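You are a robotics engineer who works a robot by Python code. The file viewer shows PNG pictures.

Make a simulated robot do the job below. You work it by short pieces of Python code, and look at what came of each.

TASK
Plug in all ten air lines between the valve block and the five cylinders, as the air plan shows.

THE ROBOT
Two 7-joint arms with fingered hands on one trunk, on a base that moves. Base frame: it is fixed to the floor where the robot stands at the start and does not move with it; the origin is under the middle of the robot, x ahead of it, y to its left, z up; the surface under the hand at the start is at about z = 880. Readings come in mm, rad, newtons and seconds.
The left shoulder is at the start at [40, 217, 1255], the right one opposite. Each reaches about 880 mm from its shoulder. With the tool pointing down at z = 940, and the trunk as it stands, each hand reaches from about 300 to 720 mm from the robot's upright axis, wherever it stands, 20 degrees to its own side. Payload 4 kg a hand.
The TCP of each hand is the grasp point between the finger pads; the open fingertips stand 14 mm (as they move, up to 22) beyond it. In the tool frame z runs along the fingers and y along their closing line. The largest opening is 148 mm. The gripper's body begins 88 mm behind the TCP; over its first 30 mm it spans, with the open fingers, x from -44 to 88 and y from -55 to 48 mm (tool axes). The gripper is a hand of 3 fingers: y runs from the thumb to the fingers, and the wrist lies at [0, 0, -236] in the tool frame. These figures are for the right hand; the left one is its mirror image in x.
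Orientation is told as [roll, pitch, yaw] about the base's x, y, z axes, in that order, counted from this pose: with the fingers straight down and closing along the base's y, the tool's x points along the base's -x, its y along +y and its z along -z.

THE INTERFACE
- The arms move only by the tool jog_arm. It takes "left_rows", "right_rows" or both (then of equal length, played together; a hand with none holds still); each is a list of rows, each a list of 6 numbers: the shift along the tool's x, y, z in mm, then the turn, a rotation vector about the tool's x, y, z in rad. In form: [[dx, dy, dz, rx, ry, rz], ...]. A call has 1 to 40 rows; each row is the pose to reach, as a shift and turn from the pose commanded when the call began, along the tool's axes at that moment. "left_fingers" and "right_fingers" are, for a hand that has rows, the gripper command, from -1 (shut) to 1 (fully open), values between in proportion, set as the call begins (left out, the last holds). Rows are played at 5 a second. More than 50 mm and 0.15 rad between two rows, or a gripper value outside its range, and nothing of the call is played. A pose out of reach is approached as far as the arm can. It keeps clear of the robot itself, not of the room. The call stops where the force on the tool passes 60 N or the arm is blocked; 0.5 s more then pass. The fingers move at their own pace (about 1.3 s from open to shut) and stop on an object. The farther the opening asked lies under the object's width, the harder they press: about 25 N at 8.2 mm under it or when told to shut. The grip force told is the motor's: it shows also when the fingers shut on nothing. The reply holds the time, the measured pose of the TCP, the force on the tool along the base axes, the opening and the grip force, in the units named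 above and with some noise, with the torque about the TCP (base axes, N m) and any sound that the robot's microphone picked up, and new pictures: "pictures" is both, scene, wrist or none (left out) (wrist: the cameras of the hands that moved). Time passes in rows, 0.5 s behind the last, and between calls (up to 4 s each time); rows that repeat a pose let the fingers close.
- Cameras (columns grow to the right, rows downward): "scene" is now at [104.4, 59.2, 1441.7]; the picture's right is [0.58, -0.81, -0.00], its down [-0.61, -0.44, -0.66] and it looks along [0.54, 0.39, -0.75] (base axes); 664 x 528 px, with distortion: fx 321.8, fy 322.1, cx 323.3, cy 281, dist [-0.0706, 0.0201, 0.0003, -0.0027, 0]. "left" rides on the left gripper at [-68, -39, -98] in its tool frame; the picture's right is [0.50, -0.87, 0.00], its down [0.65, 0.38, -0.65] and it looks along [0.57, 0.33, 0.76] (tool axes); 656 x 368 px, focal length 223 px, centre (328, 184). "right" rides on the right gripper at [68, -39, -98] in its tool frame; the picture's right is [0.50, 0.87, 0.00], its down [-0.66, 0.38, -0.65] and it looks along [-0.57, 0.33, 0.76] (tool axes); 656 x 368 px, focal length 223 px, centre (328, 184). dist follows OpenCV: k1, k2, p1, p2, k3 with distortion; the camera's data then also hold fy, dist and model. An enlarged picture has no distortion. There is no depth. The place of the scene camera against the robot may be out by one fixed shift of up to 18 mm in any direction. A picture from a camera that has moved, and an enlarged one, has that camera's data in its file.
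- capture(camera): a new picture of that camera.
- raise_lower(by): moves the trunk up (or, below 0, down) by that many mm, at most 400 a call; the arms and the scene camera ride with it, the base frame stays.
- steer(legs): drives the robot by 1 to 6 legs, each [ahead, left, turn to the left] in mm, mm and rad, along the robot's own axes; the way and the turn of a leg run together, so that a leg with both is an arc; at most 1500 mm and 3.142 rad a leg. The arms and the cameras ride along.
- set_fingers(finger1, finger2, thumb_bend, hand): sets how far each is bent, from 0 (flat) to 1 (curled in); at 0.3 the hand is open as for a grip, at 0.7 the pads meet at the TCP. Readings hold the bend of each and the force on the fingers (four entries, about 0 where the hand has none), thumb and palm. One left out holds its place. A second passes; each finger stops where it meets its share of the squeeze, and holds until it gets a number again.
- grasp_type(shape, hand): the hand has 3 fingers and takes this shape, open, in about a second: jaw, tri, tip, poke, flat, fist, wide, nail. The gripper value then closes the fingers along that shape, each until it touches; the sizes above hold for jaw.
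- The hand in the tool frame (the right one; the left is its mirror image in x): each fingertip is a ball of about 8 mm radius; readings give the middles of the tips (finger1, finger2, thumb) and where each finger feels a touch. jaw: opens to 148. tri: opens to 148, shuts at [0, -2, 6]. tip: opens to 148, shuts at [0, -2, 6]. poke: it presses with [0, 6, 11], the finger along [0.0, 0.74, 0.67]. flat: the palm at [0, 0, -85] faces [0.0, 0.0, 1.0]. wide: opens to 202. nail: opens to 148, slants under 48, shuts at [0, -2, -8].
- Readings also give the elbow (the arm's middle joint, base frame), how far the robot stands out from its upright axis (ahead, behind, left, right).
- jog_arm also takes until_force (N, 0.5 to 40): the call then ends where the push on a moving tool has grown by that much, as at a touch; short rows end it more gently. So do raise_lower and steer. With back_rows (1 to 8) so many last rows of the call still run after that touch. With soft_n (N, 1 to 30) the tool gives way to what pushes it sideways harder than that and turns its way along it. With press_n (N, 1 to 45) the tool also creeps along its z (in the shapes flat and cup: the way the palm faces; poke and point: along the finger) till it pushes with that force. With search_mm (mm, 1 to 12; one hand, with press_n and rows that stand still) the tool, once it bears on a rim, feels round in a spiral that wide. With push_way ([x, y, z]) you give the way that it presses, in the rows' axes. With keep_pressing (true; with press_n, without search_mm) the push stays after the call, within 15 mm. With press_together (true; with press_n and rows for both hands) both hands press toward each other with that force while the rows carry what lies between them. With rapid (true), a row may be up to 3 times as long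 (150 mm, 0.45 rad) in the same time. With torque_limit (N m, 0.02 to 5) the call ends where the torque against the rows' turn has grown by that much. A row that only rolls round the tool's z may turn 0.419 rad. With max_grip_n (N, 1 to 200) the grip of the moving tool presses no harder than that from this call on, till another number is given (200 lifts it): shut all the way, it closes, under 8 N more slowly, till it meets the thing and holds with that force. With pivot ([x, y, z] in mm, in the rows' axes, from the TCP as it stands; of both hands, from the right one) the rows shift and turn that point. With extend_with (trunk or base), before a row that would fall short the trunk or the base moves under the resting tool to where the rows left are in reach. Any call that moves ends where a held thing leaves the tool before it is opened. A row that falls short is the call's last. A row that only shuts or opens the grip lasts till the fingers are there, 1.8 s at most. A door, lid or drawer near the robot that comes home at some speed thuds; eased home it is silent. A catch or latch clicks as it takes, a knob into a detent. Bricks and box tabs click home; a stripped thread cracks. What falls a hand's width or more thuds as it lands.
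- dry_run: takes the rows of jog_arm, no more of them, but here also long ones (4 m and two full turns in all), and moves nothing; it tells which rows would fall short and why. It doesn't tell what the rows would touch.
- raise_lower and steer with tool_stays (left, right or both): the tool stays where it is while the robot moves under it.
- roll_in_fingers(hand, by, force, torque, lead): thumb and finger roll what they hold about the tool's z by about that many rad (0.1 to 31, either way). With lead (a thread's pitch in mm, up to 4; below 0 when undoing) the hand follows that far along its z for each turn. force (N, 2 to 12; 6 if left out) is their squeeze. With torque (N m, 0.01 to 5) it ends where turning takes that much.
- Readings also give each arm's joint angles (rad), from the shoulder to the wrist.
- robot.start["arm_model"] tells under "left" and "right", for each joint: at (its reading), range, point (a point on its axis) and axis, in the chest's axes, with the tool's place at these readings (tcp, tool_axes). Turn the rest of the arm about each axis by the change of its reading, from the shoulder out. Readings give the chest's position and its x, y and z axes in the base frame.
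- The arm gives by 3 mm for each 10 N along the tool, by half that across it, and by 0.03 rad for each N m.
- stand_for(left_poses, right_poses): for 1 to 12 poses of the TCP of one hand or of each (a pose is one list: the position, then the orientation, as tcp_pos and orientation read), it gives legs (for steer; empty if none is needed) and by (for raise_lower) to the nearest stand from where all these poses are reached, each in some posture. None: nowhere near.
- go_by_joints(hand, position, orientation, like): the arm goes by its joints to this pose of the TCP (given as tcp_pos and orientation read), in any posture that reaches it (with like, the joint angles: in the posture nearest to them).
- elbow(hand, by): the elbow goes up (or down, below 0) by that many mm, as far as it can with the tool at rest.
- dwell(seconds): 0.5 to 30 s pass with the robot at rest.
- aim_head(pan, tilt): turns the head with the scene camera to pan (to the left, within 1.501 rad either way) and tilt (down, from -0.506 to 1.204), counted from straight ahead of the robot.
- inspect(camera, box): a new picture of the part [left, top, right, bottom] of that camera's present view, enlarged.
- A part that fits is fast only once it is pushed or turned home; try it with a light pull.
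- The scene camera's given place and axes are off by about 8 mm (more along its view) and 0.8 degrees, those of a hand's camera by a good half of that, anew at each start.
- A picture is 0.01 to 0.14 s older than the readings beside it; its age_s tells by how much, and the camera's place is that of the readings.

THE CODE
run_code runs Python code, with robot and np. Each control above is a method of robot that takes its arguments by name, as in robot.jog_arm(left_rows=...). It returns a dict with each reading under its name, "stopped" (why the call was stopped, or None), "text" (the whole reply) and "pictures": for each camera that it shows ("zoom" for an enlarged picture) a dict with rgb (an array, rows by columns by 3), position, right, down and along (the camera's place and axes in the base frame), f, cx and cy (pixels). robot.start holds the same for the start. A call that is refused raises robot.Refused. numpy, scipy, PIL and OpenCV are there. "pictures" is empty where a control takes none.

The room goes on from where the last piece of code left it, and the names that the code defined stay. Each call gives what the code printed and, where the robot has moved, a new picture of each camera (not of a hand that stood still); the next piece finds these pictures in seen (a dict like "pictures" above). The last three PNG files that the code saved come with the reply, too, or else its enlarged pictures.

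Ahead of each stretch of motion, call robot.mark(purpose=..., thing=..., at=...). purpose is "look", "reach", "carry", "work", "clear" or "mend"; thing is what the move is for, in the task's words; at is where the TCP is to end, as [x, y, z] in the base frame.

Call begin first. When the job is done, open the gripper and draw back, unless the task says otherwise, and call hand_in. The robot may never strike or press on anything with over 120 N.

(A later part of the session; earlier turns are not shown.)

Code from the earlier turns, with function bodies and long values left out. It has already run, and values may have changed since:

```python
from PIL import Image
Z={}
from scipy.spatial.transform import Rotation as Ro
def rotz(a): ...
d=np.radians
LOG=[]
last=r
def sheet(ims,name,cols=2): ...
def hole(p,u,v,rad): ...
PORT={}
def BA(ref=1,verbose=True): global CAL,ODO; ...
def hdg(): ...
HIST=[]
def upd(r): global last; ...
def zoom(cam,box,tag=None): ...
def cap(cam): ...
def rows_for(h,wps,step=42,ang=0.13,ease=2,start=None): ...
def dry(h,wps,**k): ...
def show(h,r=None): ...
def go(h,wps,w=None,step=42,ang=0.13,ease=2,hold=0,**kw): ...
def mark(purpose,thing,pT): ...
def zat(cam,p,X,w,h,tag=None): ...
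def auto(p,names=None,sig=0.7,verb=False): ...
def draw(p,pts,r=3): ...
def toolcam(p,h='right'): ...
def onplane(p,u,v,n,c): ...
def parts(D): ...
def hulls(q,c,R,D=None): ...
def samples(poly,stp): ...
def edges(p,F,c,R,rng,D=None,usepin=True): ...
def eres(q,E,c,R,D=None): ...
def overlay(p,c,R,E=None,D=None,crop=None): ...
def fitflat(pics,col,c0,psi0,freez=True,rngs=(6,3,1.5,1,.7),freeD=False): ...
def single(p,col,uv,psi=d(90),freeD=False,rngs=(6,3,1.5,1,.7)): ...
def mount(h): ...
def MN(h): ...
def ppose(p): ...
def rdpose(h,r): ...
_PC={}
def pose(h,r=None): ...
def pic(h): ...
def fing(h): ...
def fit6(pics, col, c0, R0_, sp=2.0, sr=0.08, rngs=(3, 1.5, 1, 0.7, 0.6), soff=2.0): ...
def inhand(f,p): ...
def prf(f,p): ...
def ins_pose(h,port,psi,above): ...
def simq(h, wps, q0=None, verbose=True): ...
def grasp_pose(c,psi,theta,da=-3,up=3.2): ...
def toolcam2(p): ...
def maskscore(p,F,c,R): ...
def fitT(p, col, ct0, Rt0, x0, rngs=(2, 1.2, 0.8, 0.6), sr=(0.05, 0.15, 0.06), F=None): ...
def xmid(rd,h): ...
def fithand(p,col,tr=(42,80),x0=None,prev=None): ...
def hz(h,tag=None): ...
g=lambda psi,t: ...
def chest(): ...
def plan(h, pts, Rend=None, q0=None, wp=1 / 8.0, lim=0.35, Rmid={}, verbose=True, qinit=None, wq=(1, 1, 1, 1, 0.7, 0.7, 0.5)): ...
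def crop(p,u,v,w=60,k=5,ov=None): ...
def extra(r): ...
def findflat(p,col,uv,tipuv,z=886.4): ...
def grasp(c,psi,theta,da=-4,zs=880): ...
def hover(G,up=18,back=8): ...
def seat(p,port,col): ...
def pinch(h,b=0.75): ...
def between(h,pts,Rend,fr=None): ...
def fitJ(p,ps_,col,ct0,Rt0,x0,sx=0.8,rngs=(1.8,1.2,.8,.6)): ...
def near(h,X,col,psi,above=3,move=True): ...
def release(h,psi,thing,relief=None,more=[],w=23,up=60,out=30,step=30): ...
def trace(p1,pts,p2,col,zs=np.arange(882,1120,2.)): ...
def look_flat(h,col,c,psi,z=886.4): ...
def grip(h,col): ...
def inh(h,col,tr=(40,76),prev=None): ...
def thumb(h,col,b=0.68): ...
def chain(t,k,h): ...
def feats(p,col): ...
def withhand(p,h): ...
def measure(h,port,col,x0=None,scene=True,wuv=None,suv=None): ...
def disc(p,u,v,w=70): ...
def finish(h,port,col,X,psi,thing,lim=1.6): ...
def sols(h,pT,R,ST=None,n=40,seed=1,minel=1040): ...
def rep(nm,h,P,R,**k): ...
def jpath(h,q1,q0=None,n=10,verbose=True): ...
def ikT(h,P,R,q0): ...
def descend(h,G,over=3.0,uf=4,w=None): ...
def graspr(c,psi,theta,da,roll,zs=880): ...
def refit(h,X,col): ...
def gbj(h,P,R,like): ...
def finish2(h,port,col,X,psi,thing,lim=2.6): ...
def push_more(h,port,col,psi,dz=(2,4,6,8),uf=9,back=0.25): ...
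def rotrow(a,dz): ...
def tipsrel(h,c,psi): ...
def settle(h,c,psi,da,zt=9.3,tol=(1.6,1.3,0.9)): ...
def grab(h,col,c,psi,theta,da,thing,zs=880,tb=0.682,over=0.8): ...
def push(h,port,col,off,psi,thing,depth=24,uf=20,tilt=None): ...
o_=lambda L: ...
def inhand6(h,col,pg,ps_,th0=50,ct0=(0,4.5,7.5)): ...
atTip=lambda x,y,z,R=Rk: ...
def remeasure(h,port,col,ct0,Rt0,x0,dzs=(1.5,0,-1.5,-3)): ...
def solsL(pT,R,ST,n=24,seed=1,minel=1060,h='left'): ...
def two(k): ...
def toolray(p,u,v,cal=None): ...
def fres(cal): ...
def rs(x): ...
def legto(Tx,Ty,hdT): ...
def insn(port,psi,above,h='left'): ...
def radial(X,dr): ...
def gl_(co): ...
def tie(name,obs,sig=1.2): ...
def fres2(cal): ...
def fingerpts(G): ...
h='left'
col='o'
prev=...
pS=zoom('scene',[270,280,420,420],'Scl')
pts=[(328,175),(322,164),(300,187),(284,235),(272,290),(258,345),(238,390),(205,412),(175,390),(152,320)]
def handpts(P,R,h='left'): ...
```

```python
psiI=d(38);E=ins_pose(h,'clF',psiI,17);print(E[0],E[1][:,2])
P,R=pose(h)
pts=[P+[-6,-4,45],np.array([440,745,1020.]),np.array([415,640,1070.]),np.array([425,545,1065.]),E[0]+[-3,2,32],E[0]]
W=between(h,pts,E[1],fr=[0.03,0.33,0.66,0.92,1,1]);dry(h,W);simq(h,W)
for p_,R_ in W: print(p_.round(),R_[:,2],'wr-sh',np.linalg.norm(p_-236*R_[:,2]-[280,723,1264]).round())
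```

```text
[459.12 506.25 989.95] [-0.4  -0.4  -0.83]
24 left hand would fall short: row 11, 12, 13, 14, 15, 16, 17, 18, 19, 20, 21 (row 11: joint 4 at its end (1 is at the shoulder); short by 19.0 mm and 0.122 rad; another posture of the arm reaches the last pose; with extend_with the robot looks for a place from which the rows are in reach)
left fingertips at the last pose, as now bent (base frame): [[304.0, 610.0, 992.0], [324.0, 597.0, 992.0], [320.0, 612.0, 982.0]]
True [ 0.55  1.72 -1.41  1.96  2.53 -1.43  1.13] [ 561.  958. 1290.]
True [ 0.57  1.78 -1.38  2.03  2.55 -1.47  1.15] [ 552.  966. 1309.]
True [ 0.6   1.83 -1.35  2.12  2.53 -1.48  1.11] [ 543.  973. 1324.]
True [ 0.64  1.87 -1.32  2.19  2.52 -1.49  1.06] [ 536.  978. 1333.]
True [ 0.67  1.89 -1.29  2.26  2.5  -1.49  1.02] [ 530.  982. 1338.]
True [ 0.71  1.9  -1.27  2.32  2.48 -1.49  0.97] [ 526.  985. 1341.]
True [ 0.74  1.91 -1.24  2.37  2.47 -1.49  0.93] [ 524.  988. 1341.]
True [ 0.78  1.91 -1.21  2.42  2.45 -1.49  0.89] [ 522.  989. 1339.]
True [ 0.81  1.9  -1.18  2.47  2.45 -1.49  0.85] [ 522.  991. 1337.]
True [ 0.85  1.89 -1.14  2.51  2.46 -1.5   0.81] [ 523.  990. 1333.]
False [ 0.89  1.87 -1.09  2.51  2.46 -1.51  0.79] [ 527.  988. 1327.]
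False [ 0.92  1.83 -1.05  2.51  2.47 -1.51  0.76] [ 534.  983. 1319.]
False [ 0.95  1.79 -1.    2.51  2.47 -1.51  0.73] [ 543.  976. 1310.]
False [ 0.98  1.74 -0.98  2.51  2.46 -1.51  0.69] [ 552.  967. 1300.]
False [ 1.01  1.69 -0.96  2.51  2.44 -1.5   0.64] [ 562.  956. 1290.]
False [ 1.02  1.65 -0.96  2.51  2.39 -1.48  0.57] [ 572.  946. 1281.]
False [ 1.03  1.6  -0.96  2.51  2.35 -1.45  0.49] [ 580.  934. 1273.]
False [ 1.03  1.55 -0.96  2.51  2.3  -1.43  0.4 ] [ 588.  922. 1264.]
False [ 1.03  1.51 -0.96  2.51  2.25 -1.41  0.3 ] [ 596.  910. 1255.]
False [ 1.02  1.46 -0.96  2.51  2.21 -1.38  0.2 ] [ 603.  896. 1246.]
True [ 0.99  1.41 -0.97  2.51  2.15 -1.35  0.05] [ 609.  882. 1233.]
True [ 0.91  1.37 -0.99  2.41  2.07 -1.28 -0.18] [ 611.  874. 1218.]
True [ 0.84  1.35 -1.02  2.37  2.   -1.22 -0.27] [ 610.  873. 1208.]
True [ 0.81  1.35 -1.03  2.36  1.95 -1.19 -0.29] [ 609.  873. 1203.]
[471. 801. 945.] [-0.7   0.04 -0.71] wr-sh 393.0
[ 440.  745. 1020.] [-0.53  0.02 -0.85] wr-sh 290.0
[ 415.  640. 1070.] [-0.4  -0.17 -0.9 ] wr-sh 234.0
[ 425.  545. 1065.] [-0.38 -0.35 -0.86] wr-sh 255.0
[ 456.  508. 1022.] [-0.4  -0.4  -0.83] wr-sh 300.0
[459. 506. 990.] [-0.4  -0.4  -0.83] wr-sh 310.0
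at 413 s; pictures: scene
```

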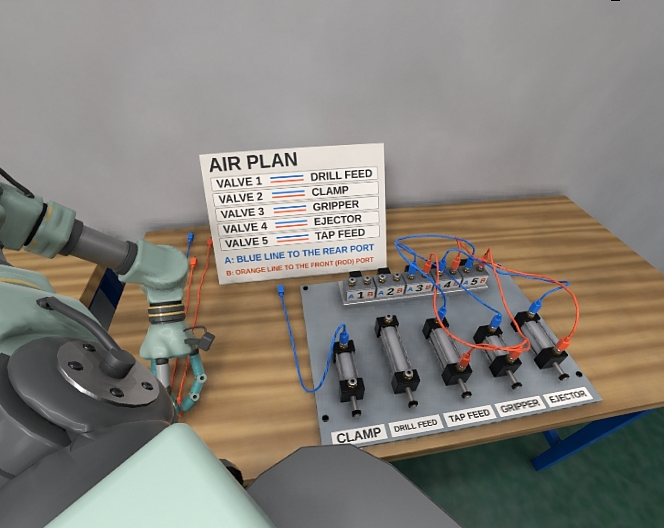

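```python
def aimz(W,zs):
    out=[]
    for (p_,R_),z_ in zip(W,zs):
        if z_ is not None:
            z_=np.array([np.sin(d(z_[1]))*np.cos(d(z_[0])),np.sin(d(z_[1]))*np.sin(d(z_[0])),-np.cos(d(z_[1]))]);v_=np.cross(R_[:,2],z_);s_=np.linalg.norm(v_)
            if s_>1e-6: R_=Ro.from_rotvec(v_/s_*np.arctan2(s_,R_[:,2]@z_)).as_matrix()@R_
        out.append((p_,R_))
    return out
def wsh(W,h='left'):
    C,c_=chest();S_=c_+C@[40,217 if h=='left' else -217,0]
    for p_,R_ in W: print(p_.round(),R_[:,2],'wr-sh',np.linalg.norm(p_-236*R_[:,2]-S_).round())
psiI=d(30);E=ins_pose(h,'clF',psiI,17);print(E[0],E[1][:,2])
pts=[P+[-6,-4,40],np.array([440,740,985.]),np.array([412,640,1015.]),np.array([420,550,1030.]),E[0]+[-4,2,26],E[0]]
W=aimz(between(h,pts,E[1],fr=[0.03,0.3,0.62,0.9,1,1]),[None,(180,47),(186,50),(197,44),None,None]);dry(h,W);simq(h,W);wsh(W)
```

```text
[460.12 505.03 989.95] [-0.45 -0.34 -0.83]
25 every row is in reach
left fingertips at the last pose, as now bent (base frame): [[306.0, 611.0, 992.0], [324.0, 595.0, 992.0], [322.0, 611.0, 982.0]]
True [ 0.55  1.73 -1.41  1.96  2.53 -1.43  1.13] [ 561.  958. 1291.]
True [ 0.57  1.78 -1.38  2.03  2.54 -1.47  1.13] [ 552.  966. 1309.]
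True [ 0.6   1.8  -1.37  2.08  2.56 -1.48  1.05] [ 548.  969. 1315.]
True [ 0.63  1.81 -1.36  2.11  2.58 -1.5   0.96] [ 546.  971. 1316.]
True [ 0.65  1.8  -1.35  2.14  2.59 -1.51  0.89] [ 547.  971. 1313.]
True [ 0.68  1.79 -1.34  2.17  2.6  -1.52  0.82] [ 549.  970. 1308.]
True [ 0.71  1.77 -1.33  2.19  2.62 -1.52  0.74] [ 552.  967. 1302.]
True [ 0.73  1.75 -1.32  2.21  2.62 -1.52  0.66] [ 555.  965. 1297.]
True [ 0.76  1.73 -1.31  2.24  2.63 -1.52  0.59] [ 558.  962. 1292.]
True [ 0.78  1.71 -1.3   2.26  2.63 -1.5   0.51] [ 562.  958. 1286.]
True [ 0.81  1.68 -1.29  2.27  2.64 -1.49  0.43] [ 567.  952. 1278.]
True [ 0.83  1.64 -1.28  2.28  2.64 -1.48  0.35] [ 572.  945. 1270.]
True [ 0.85  1.61 -1.27  2.28  2.64 -1.48  0.27] [ 578.  937. 1261.]
True [ 0.87  1.57 -1.25  2.28  2.65 -1.48  0.18] [ 585.  927. 1253.]
True [ 0.89  1.53 -1.23  2.28  2.63 -1.47  0.11] [ 589.  919. 1247.]
True [ 0.9   1.5  -1.21  2.29  2.61 -1.46  0.05] [ 594.  911. 1241.]
True [ 0.92  1.47 -1.19  2.3   2.58 -1.44 -0.02] [ 598.  903. 1236.]
True [ 0.93  1.44 -1.17  2.3   2.55 -1.43 -0.1 ] [ 602.  895. 1231.]
True [ 0.94  1.42 -1.14  2.3   2.52 -1.42 -0.18] [ 606.  886. 1226.]
True [ 0.94  1.39 -1.12  2.29  2.49 -1.4  -0.28] [ 609.  878. 1221.]
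True [ 0.96  1.36 -1.1   2.31  2.41 -1.38 -0.31] [ 612.  870. 1217.]
True [ 0.97  1.33 -1.09  2.31  2.31 -1.37 -0.32] [ 615.  862. 1214.]
True [ 0.96  1.32 -1.07  2.32  2.2  -1.34 -0.37] [ 616.  859. 1211.]
True [ 0.92  1.32 -1.08  2.31  2.11 -1.3  -0.41] [ 615.  859. 1206.]
True [ 0.89  1.31 -1.09  2.29  2.08 -1.27 -0.44] [ 614.  859. 1201.]
[471. 801. 940.] [-0.7   0.04 -0.71] wr-sh 392.0
[440. 740. 985.] [-0.73  0.   -0.68] wr-sh 350.0
[ 412.  640. 1015.] [-0.76 -0.08 -0.64] wr-sh 329.0
[ 420.  550. 1030.] [-0.66 -0.2  -0.72] wr-sh 325.0
[ 456.  507. 1016.] [-0.45 -0.34 -0.83] wr-sh 315.0
[460. 505. 990.] [-0.45 -0.34 -0.83] wr-sh 325.0
at 413 s; pictures: scene
```

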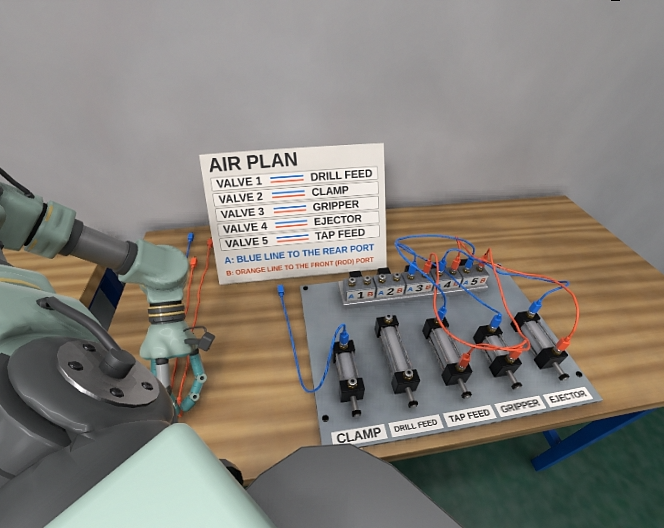

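```python
mark('carry','orange air line to the clamp front port',E[0]);go(h,W,hold=1);fing(h)
X=measure(h,'clF',col)
```

```text
stop None t 418.8 p [462.55 505.59 992.58] z [-0.44 -0.35 -0.83] F [ 0.27  0.24 -0.5 ] w 2.6 13.3 q [ 0.96  1.34 -1.16  2.32  2.08 -1.24 -0.45] el [ 614.  866. 1209.] ch 1261.6 {}
tips [[-12.3, 4.9, 3.9], [11.9, 5.0, 3.3], [-0.4, -7.7, 6.3]] bend [0.69, 0.69, 0.7] ff [11.5, 11.6, 0.1, 0.0, 3.1, 0.0] touch [[-6.9, 5.6, 3.4], [5.6, 5.1, 4.3], [0.3, -3.0, 10.2]]
ct [0.01 6.1  9.21] theta 54.0 side -1.6 roll -2.5 tip [-0.64 -7.65 28.13] | pinch a,u [-3.85  4.24] thumb [ 5.78 12.87] | bias -0.18 rms 0.10 n 63 sdrot [1.81 0.63 0.4 ]
wrist hole [ 1.27 -2.21  0.  ] scene hole [-0.   -0.15  0.  ] tri [ 0.85 -0.84  0.15] [1.1, 1.1]
joint ct [-0.56  5.6   8.3 ] tip [-1.07 -8.07 27.29] n 64 44 rms 0.10
port [ 1.55 -1.49  0.61] tip-port [ 2.89  3.76 20.08] axis [ 0.03  0.01 -1.  ]
at 419 s; pictures: scene, left, a.png
```

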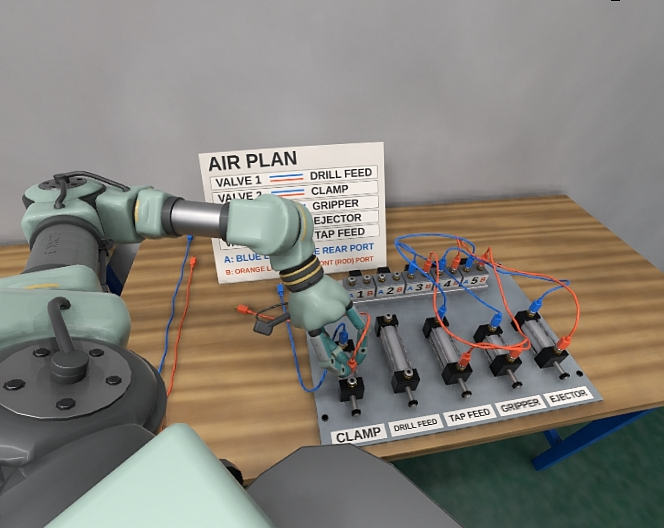

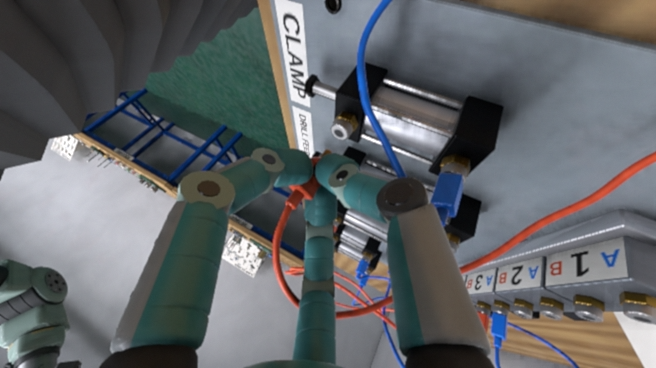

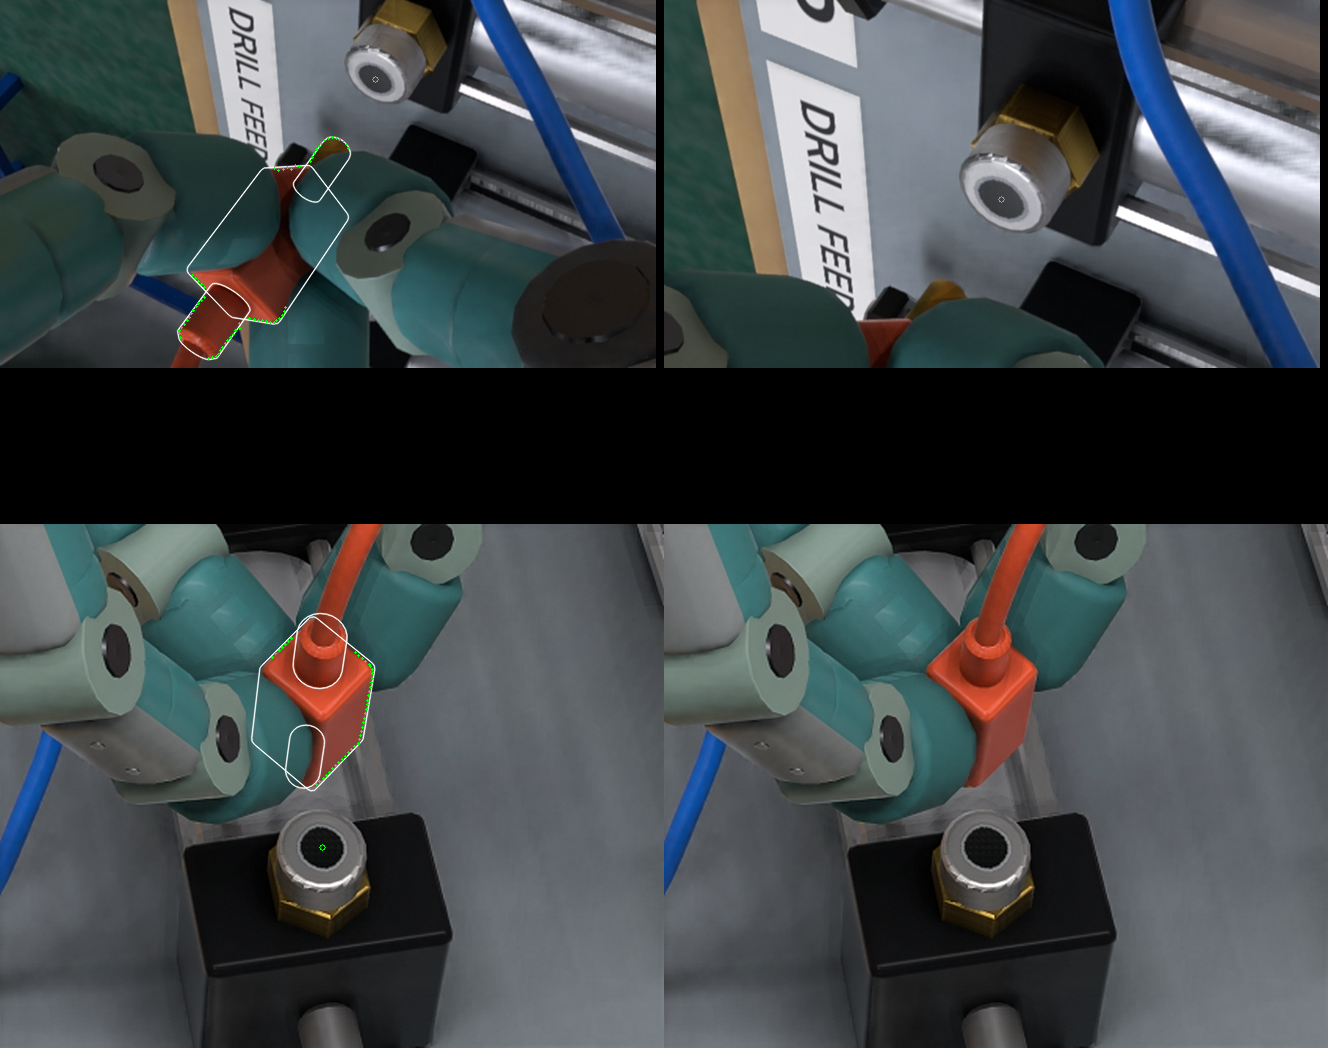

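```python
r=finish2(h,'clF',col,X,psiI,'orange air line into the clamp front port')
```

```text
stop None t 420.3 p [458.77 503.29 974.94] z [-0.51 -0.29 -0.81] F [ 0.8 -0.1  0.3] w 2.6 13.4 q [ 0.93  1.28 -1.17  2.23  2.16 -1.29 -0.61] el [ 616.  852. 1192.] ch 1261.6 {}
tips [[-12.3, 4.9, 3.9], [11.9, 5.0, 3.3], [-0.4, -7.7, 6.3]] bend [0.69, 0.69, 0.7] ff [11.5, 11.8, 0.0, 0.0, 3.1, 0.0] touch [[-7.3, 4.3, 4.4], [5.7, 5.1, 4.5], [-0.6, -3.1, 9.0]]
tip-port [-2.55  2.21  2.73] axis [-0.01 -0.   -1.  ] n 64 shift in hand [0.02 0.05 0.01]
joint ct [-0.43  5.65  8.34] tip [-1.14 -8.35 27.08] n 62 41 rms 0.11
tip-port [-2.09  2.65  2.72] axis [ 0.01  0.02 -1.  ]
NOT pushed
at 420 s; pictures: scene, left, a.png, refit.png, near.png
```

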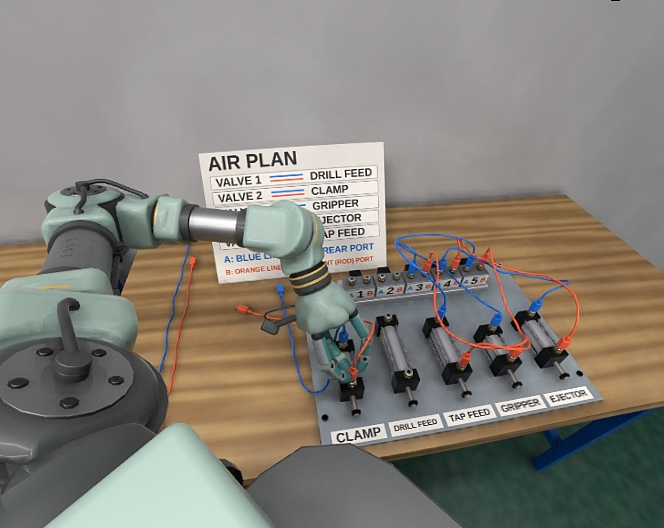

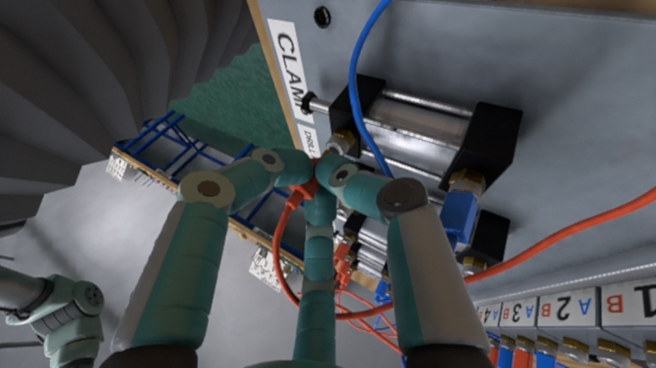

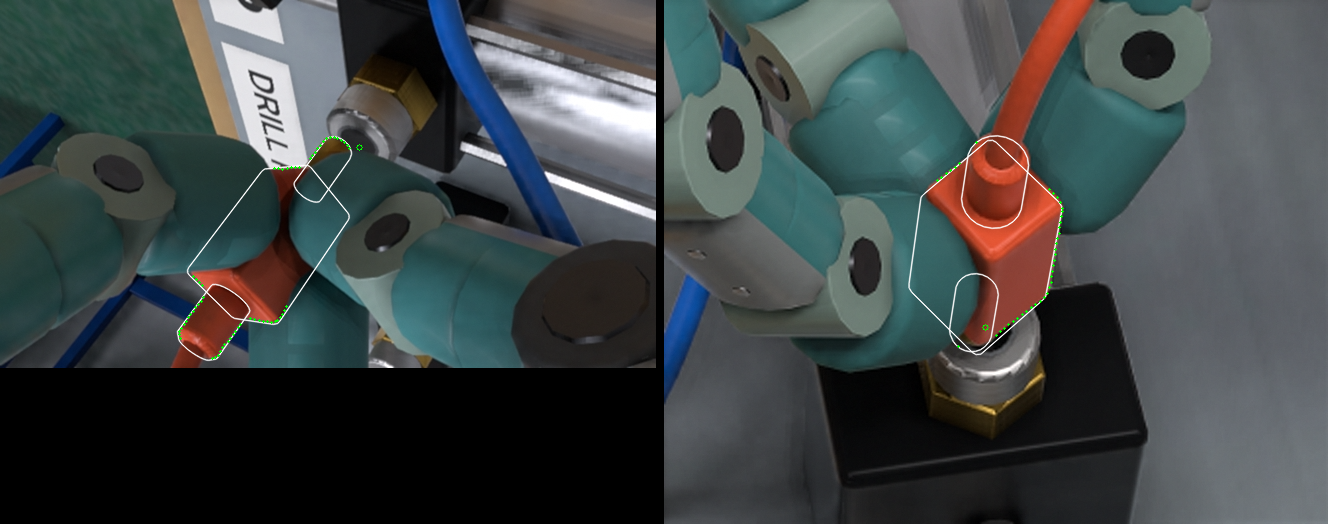

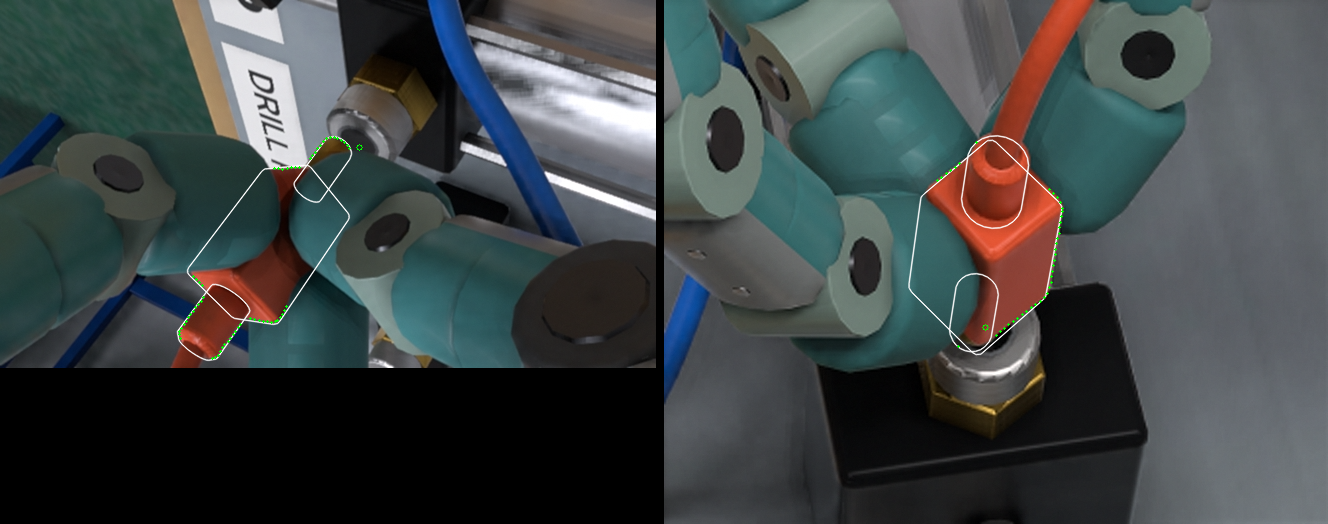

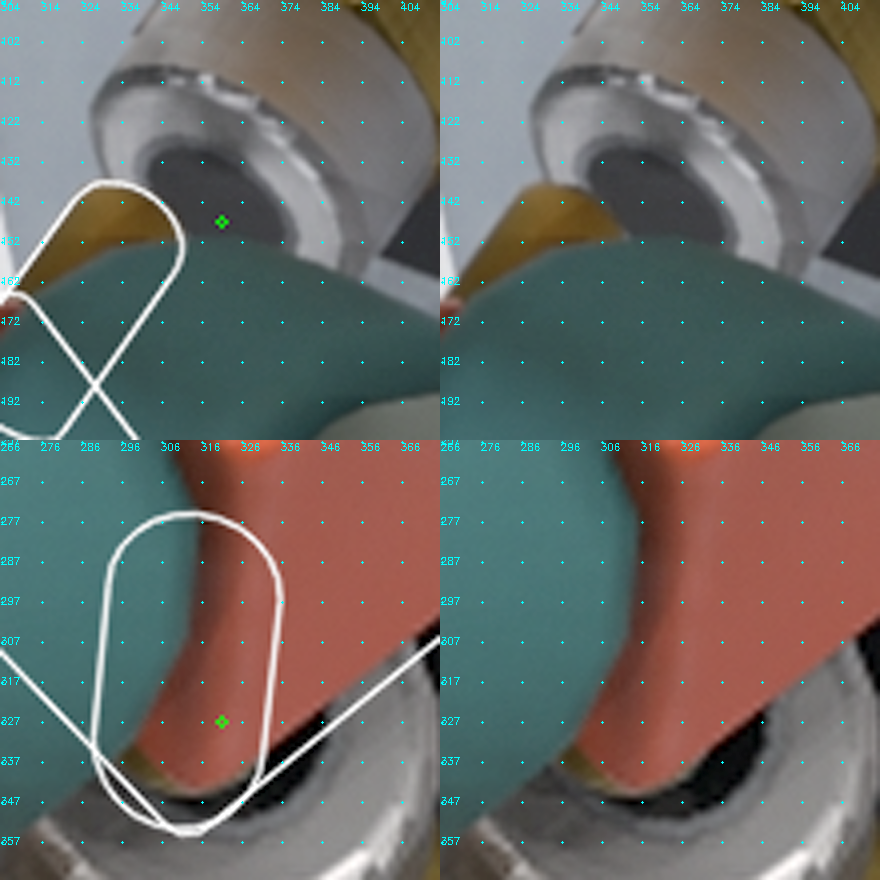

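```python
print(pose(h)[0]);_PC.pop((h,len(HIST)));print(pose(h)[0],rdpose(h,last)[0],rdpose(h,HIST[-2])[0])
off,f=near(h,X,col,psiI,move=False);Image.open('a.png').save('near.png');off2,f2=refit(h,X,col)
```

```text
[458.77 503.29 974.94]
[458.77 503.29 974.94] [459.12 503.01 975.5 ] [462.25 508.29 992.5 ]
tip-port [-2.55  2.25  2.73] axis [-0.01 -0.   -1.  ] n 65 shift in hand [0.02 0.07 0.03]
joint ct [-0.43  5.65  8.34] tip [-1.15 -8.35 27.08] n 62 41 rms 0.12
tip-port [-2.09  2.66  2.72] axis [ 0.01  0.02 -1.  ]
at 420 s; pictures: near.png, a.png
```

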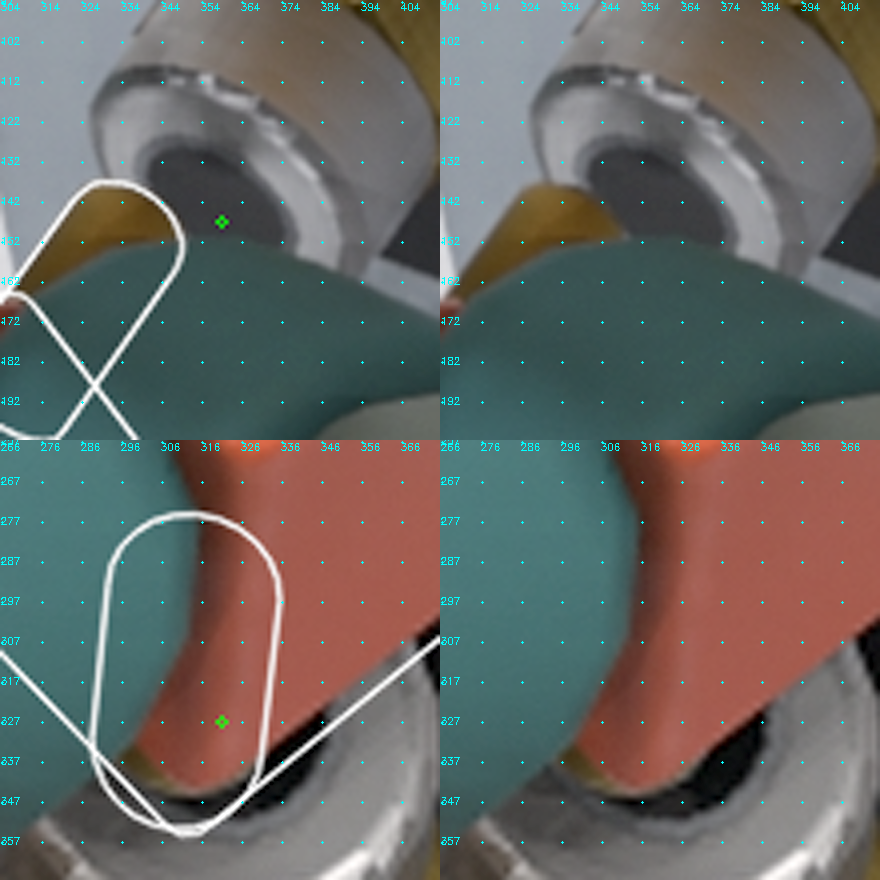

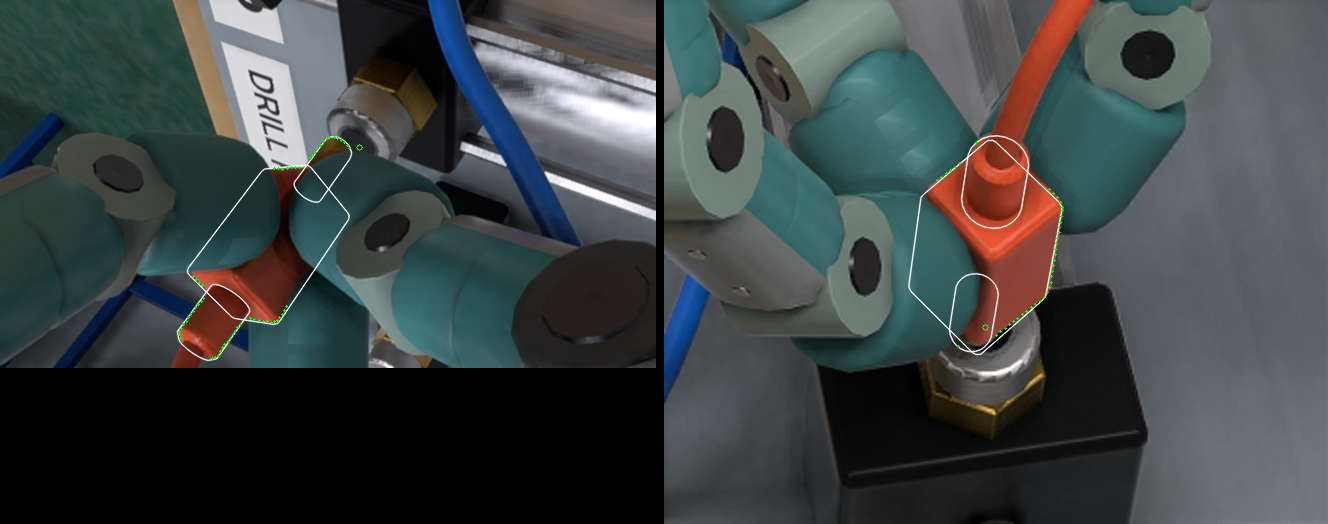

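```python
def align(h,X,col,psi,off,thing,dz=1.0):
    P,R=pose(h);v=np.r_[-off[:2],-(off[2]-2.0)]
    mark('carry',thing,P+v);upd(robot.jog_arm(**{h+'_rows':[[float(x) for x in np.r_[R.T@v,0,0,0]]]}));show(h)
    off,f=near(h,X,col,psi,move=False);Image.open('a.png').save('near.png');off2,f2=refit(h,X,col);return 0.3*off+0.7*off2
off=align(h,X,col,psiI,np.array([-2.0,2.5,2.7]),'orange air line to the clamp front port')
if np.linalg.norm(off[:2])<1.6 and off[2]>0.8: r=push(h,'clF',col,off,psiI,'orange air line into the clamp front port')
```

```text
stop None t 420.9 p [461.97 500.13 974.65] z [-0.51 -0.29 -0.81] F [-0.17  0.15 -0.4 ] w 2.6 12.7 q [ 0.94  1.27 -1.17  2.22  2.16 -1.29 -0.61] el [ 620.  847. 1191.] ch 1261.6 {}
tip-port [ 0.58 -0.99  2.45] axis [-0.01 -0.   -1.  ] n 63 shift in hand [0.02 0.06 0.02]
joint ct [-0.05  6.09  9.13] tip [-0.75 -7.66 28.05] n 65 47 rms 0.08
tip-port [ 0.28 -1.41  2.06] axis [-0.01  0.01 -1.  ]
stop None t 423.9 p [461.82 499.45 954.68] z [-0.42 -0.25 -0.87] F [-0.56  2.62 17.5 ] w 9.5 15.1 q [ 0.95  1.23 -1.21  2.25  2.01 -1.34 -0.47] el [ 622.  832. 1186.] ch 1261.2 {'heard': 'snap'}
tips [[-12.1, 6.1, 2.7], [11.4, 5.0, 3.3], [-0.7, -15.4, 5.9]] bend [0.69, 0.7, 0.67] ff [16.2, 14.2, 0.1, 0.0, 0.0, 0.0] touch [[-7.5, 5.7, 3.2], [5.8, 5.2, 1.6], None]
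tilt 7 went [ -0.15  -0.69 -19.97] heard snap
clF gap -0.0 xy [-0.05 -0.15] n 18
at 424 s; pictures: scene, left, near.png, a.png
```

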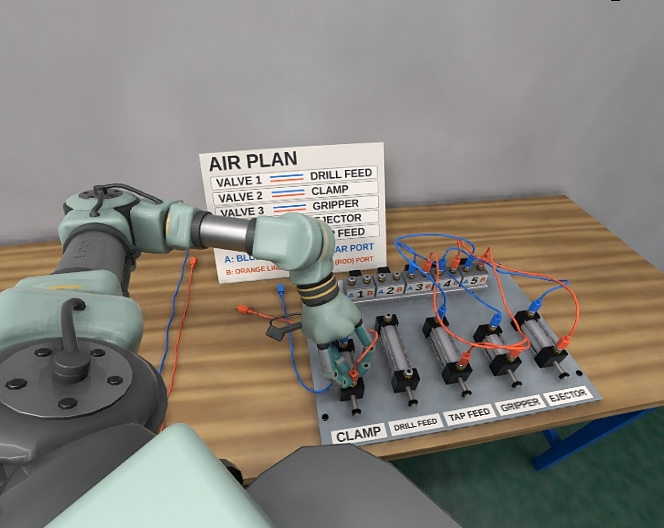

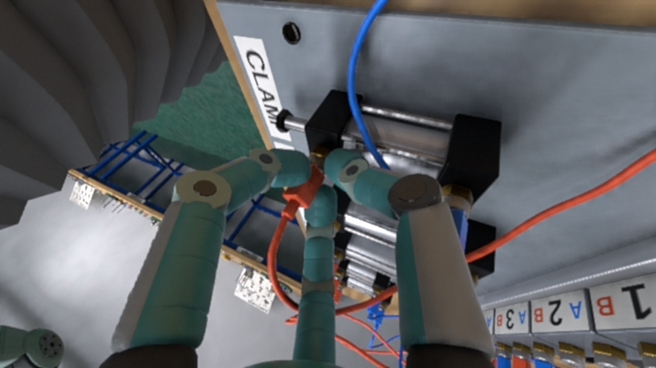

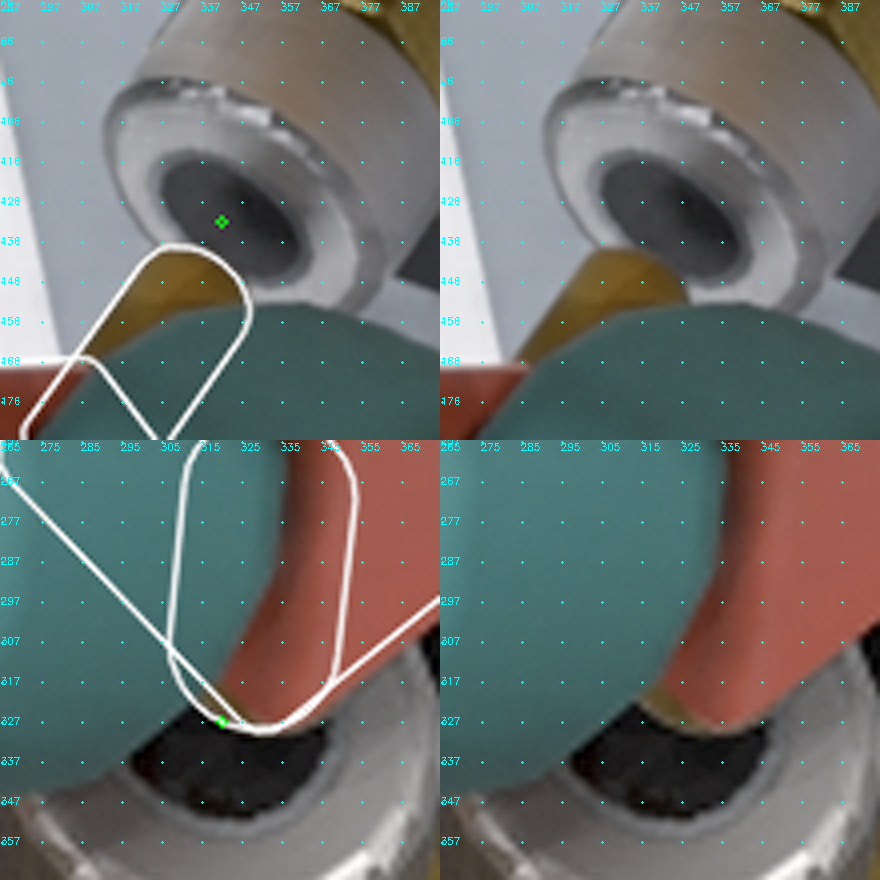

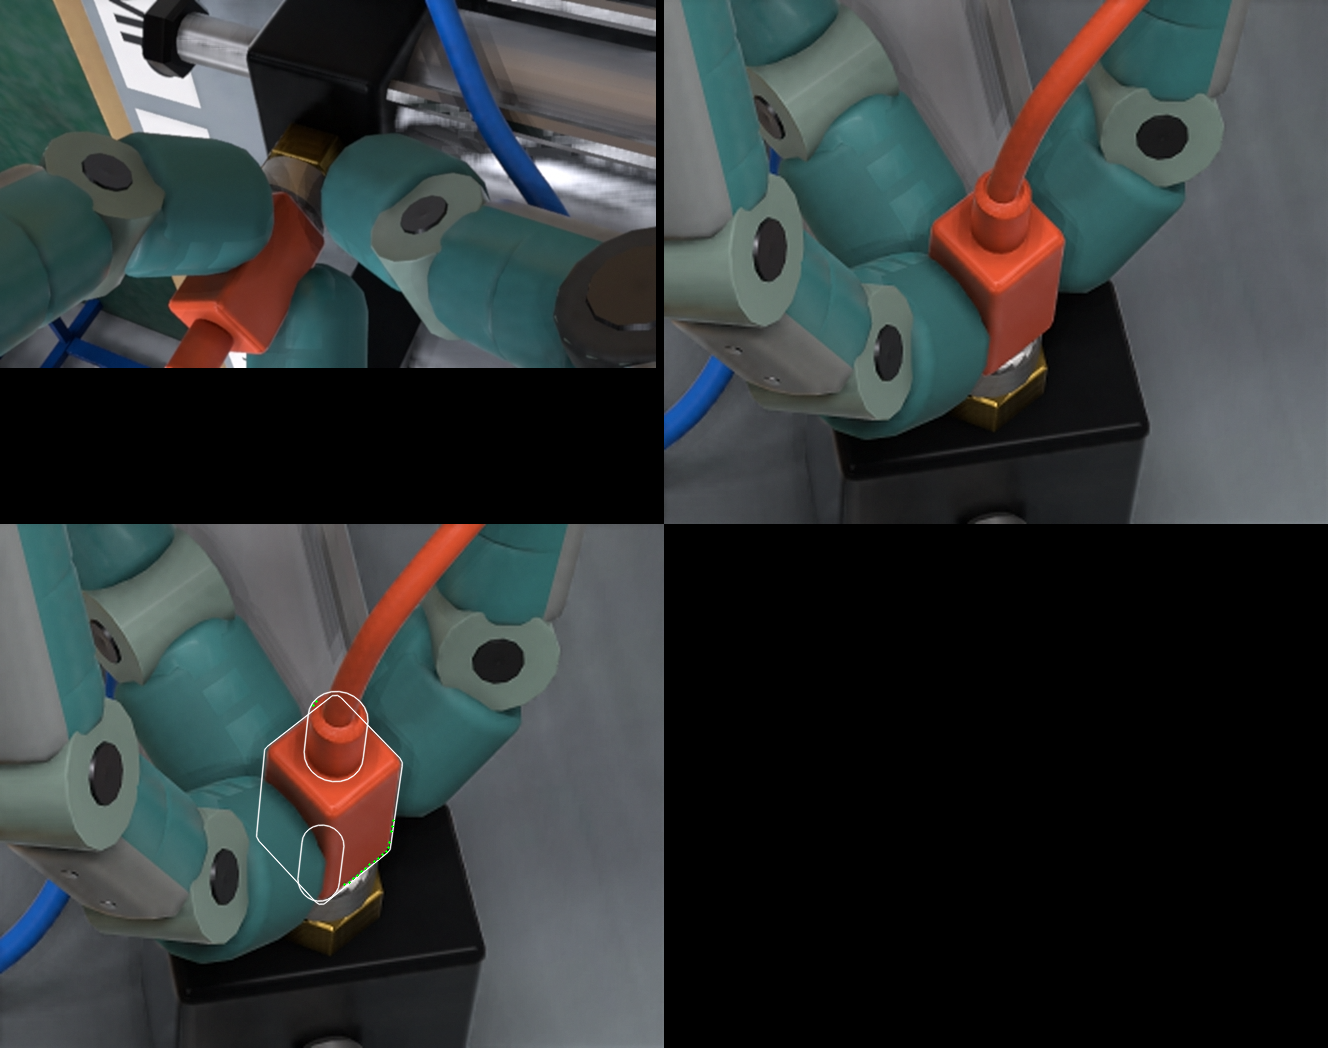

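```python
p=zoom('scene',[215,280,305,352],'So5f');p2=zoom('scene',[200,240,420,420],'Sw');sheet([p,p2],'a.png')
```

```text
at 424 s; pictures: a.png
```

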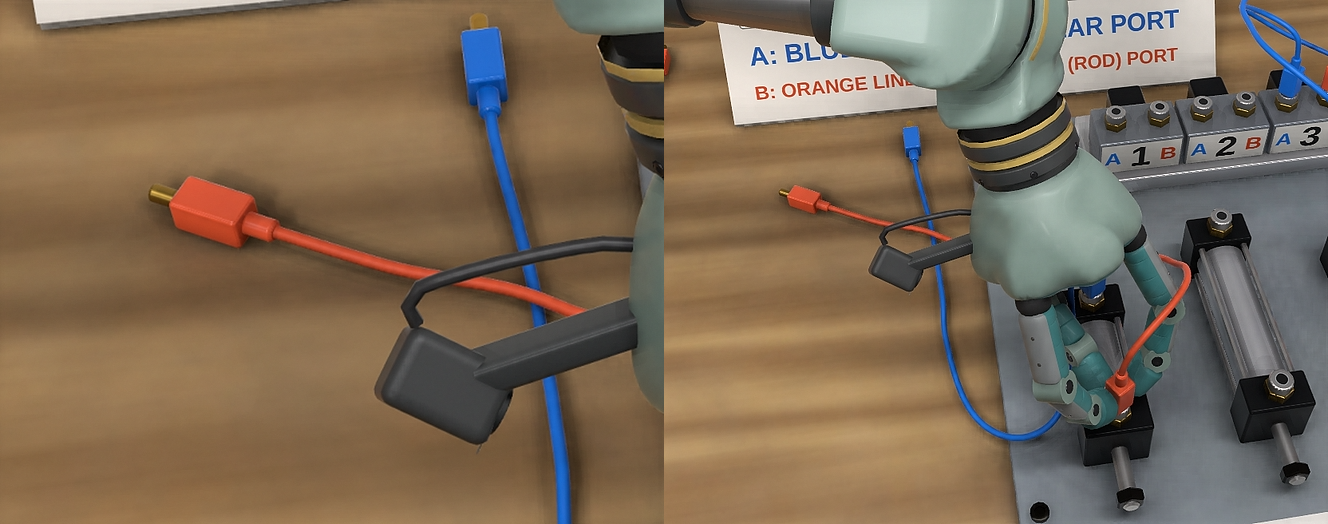

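```python
fo=findflat(Z['So5f'],'o',(213,211),(152,192))
P,R=pose(h);hv=rotz(psiI)[:,0];dry(h,[(P+hv*5+[0,0,14],R),(P+hv*70+[0,0,120],R)])
r=release(h,psiI,'orange air line at the clamp front port',up=120,out=70,w=25)
im=seat(zat('scene',cap('scene'),PORT['clF']+[0,0,15],50,40),'clF','o')
p=zoom('scene',[215,280,305,352],'So5f');p2=zoom('scene',[200,240,420,420],'Sw');sheet([p,p2,im],'a.png')
```

```text
plug [687.48 692.48 886.4 ] psi 59.1 rms 0.29 [137]
6 every row is in reach
left fingertips at the last pose, as now bent (base frame): [[357.0, 654.0, 1068.0], [374.0, 638.0, 1068.0], [377.0, 656.0, 1057.0]]
stop None t 426.2 p [ 524.59  534.08 1078.6 ] z [-0.42 -0.24 -0.87] F [-0.19  0.46  0.6 ] w 23.7 0.0 q [ 1.23  1.39 -1.09  2.16  2.53 -1.71 -0.47] el [ 616.  873. 1245.] ch 1261.8 {}
heard None
clF gap -0.1 xy [-0.01 -0.27] n 76
at 426 s; pictures: scene, left, a.png
```

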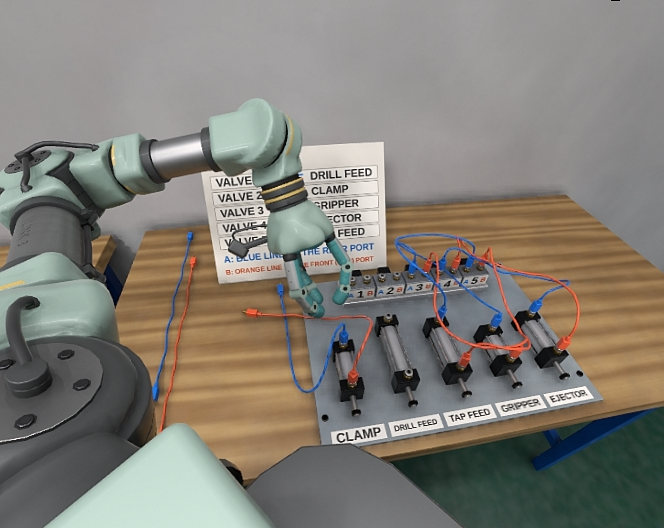

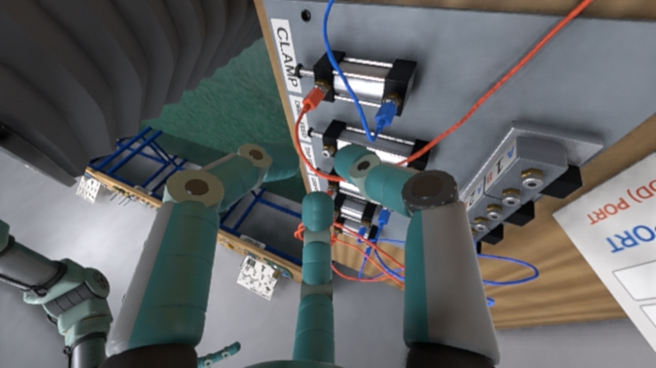

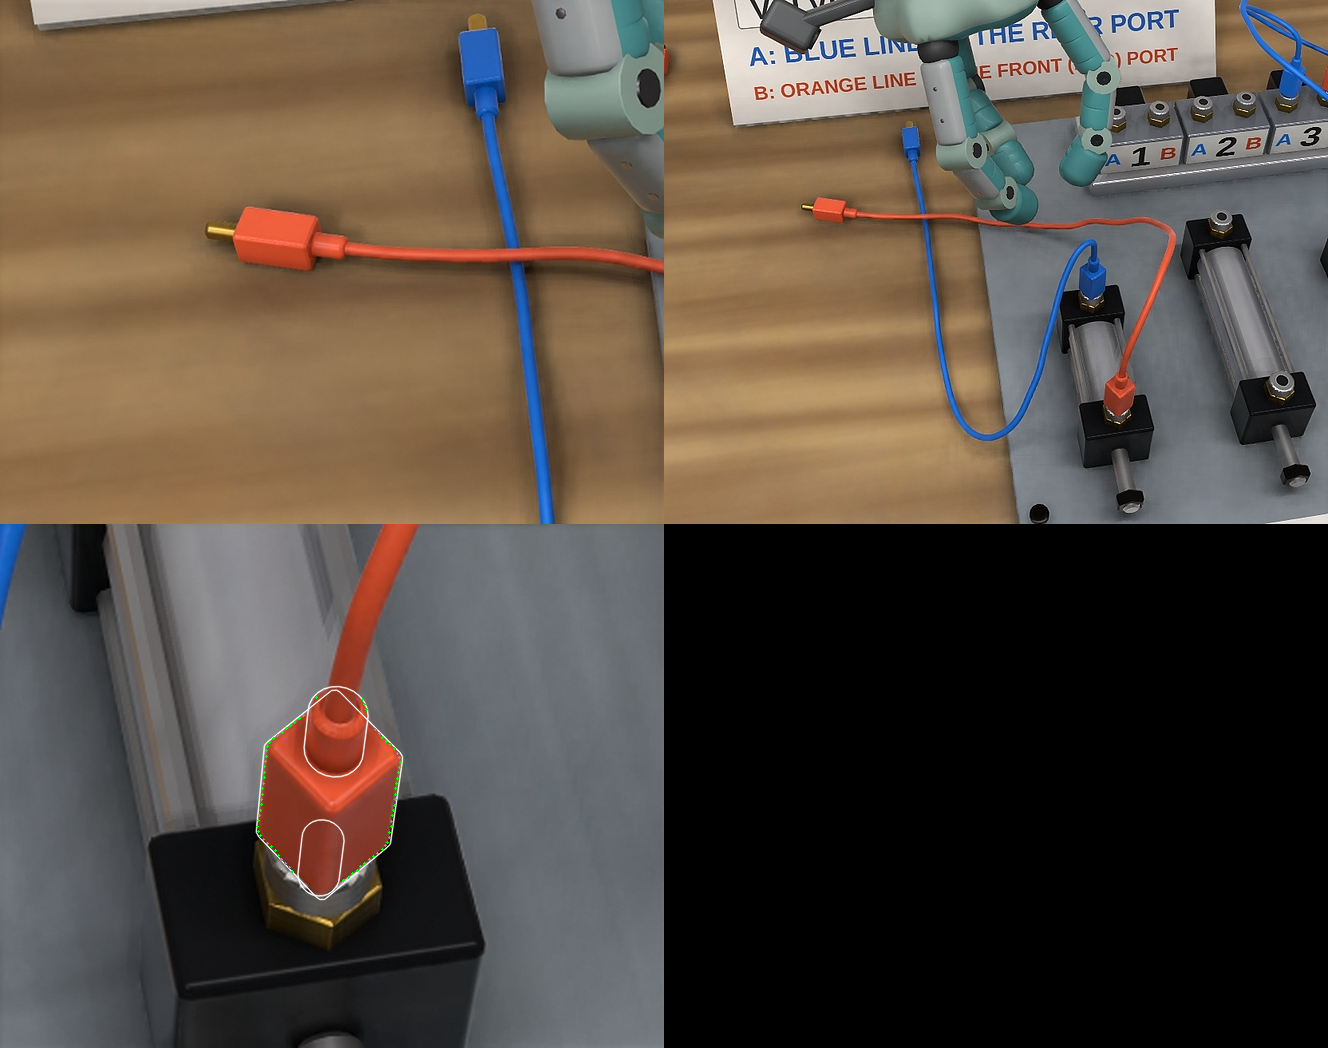

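```python
fo=findflat(Z['So5f'],'o',(276,238),(207,231))
c=fo['c']+[1.3,-1.2,0];psi=fo['psi']
G=grasp(c,psi,d(46),da=-4.5);H=hover(G,25,8);rep('G',h,*G)
P,R=pose(h)
W=between(h,[np.array([600,600,1040.]),H[0]+[-8,-10,35],H[0]],H[1],fr=[0.45,0.92,1]);dry(h,W+[G]);simq(h,W+[G]);wsh(W)
```

```text
plug [673.95 672.37 886.4 ] psi 70.4 rms 0.31 [147]
G | +1 m 0.30 [ 1.55  0.97 -2.24  1.82 -2.56  2.11  2.35] el1240 | -1 m 0.52 [ 1.37  1.02 -1.97  1.82  2.08 -2.34  0.76] el1210
15 every row is in reach
left fingertips at the last pose, as now bent (base frame): [[464.0, 816.0, 891.0], [498.0, 813.0, 890.0], [483.0, 836.0, 912.0]]
True [ 1.24  1.38 -1.1   2.14  2.52 -1.74 -0.44] [ 616.  868. 1244.]
True [ 1.26  1.38 -1.12  2.14  2.51 -1.81 -0.36] [ 616.  868. 1246.]
True [ 1.3   1.37 -1.15  2.15  2.49 -1.9  -0.23] [ 617.  866. 1248.]
True [ 1.32  1.36 -1.18  2.16  2.47 -2.   -0.1 ] [ 618.  862. 1249.]
True [ 1.35  1.35 -1.22  2.16  2.45 -2.1   0.03] [ 620.  857. 1249.]
True [ 1.37  1.33 -1.28  2.16  2.44 -2.19  0.15] [ 623.  850. 1249.]
True [ 1.39  1.31 -1.34  2.16  2.43 -2.29  0.28] [ 626.  842. 1248.]
True [ 1.41  1.28 -1.41  2.14  2.42 -2.38  0.41] [ 629.  832. 1246.]
True [ 1.42  1.25 -1.49  2.12  2.42 -2.46  0.54] [ 632.  820. 1244.]
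True [ 1.43  1.21 -1.57  2.09  2.41 -2.52  0.66] [ 635.  807. 1241.]
True [ 1.43  1.17 -1.66  2.04  2.39 -2.58  0.77] [ 638.  793. 1237.]
True [ 1.41  1.12 -1.74  1.98  2.36 -2.61  0.86] [ 640.  777. 1229.]
True [ 1.35  1.07 -1.79  1.89  2.29 -2.61  0.92] [ 640.  760. 1212.]
True [ 1.26  1.05 -1.77  1.83  2.21 -2.58  0.9 ] [ 637.  757. 1194.]
True [ 1.21  1.05 -1.73  1.82  2.16 -2.55  0.87] [ 635.  760. 1184.]
[ 600.  600. 1040.] [-0.03  0.13 -0.99] wr-sh 360.0
[663. 650. 961.] [ 0.22  0.61 -0.76] wr-sh 410.0
[671. 660. 926.] [ 0.24  0.68 -0.69] wr-sh 435.0
at 426 s; pictures: scene
```

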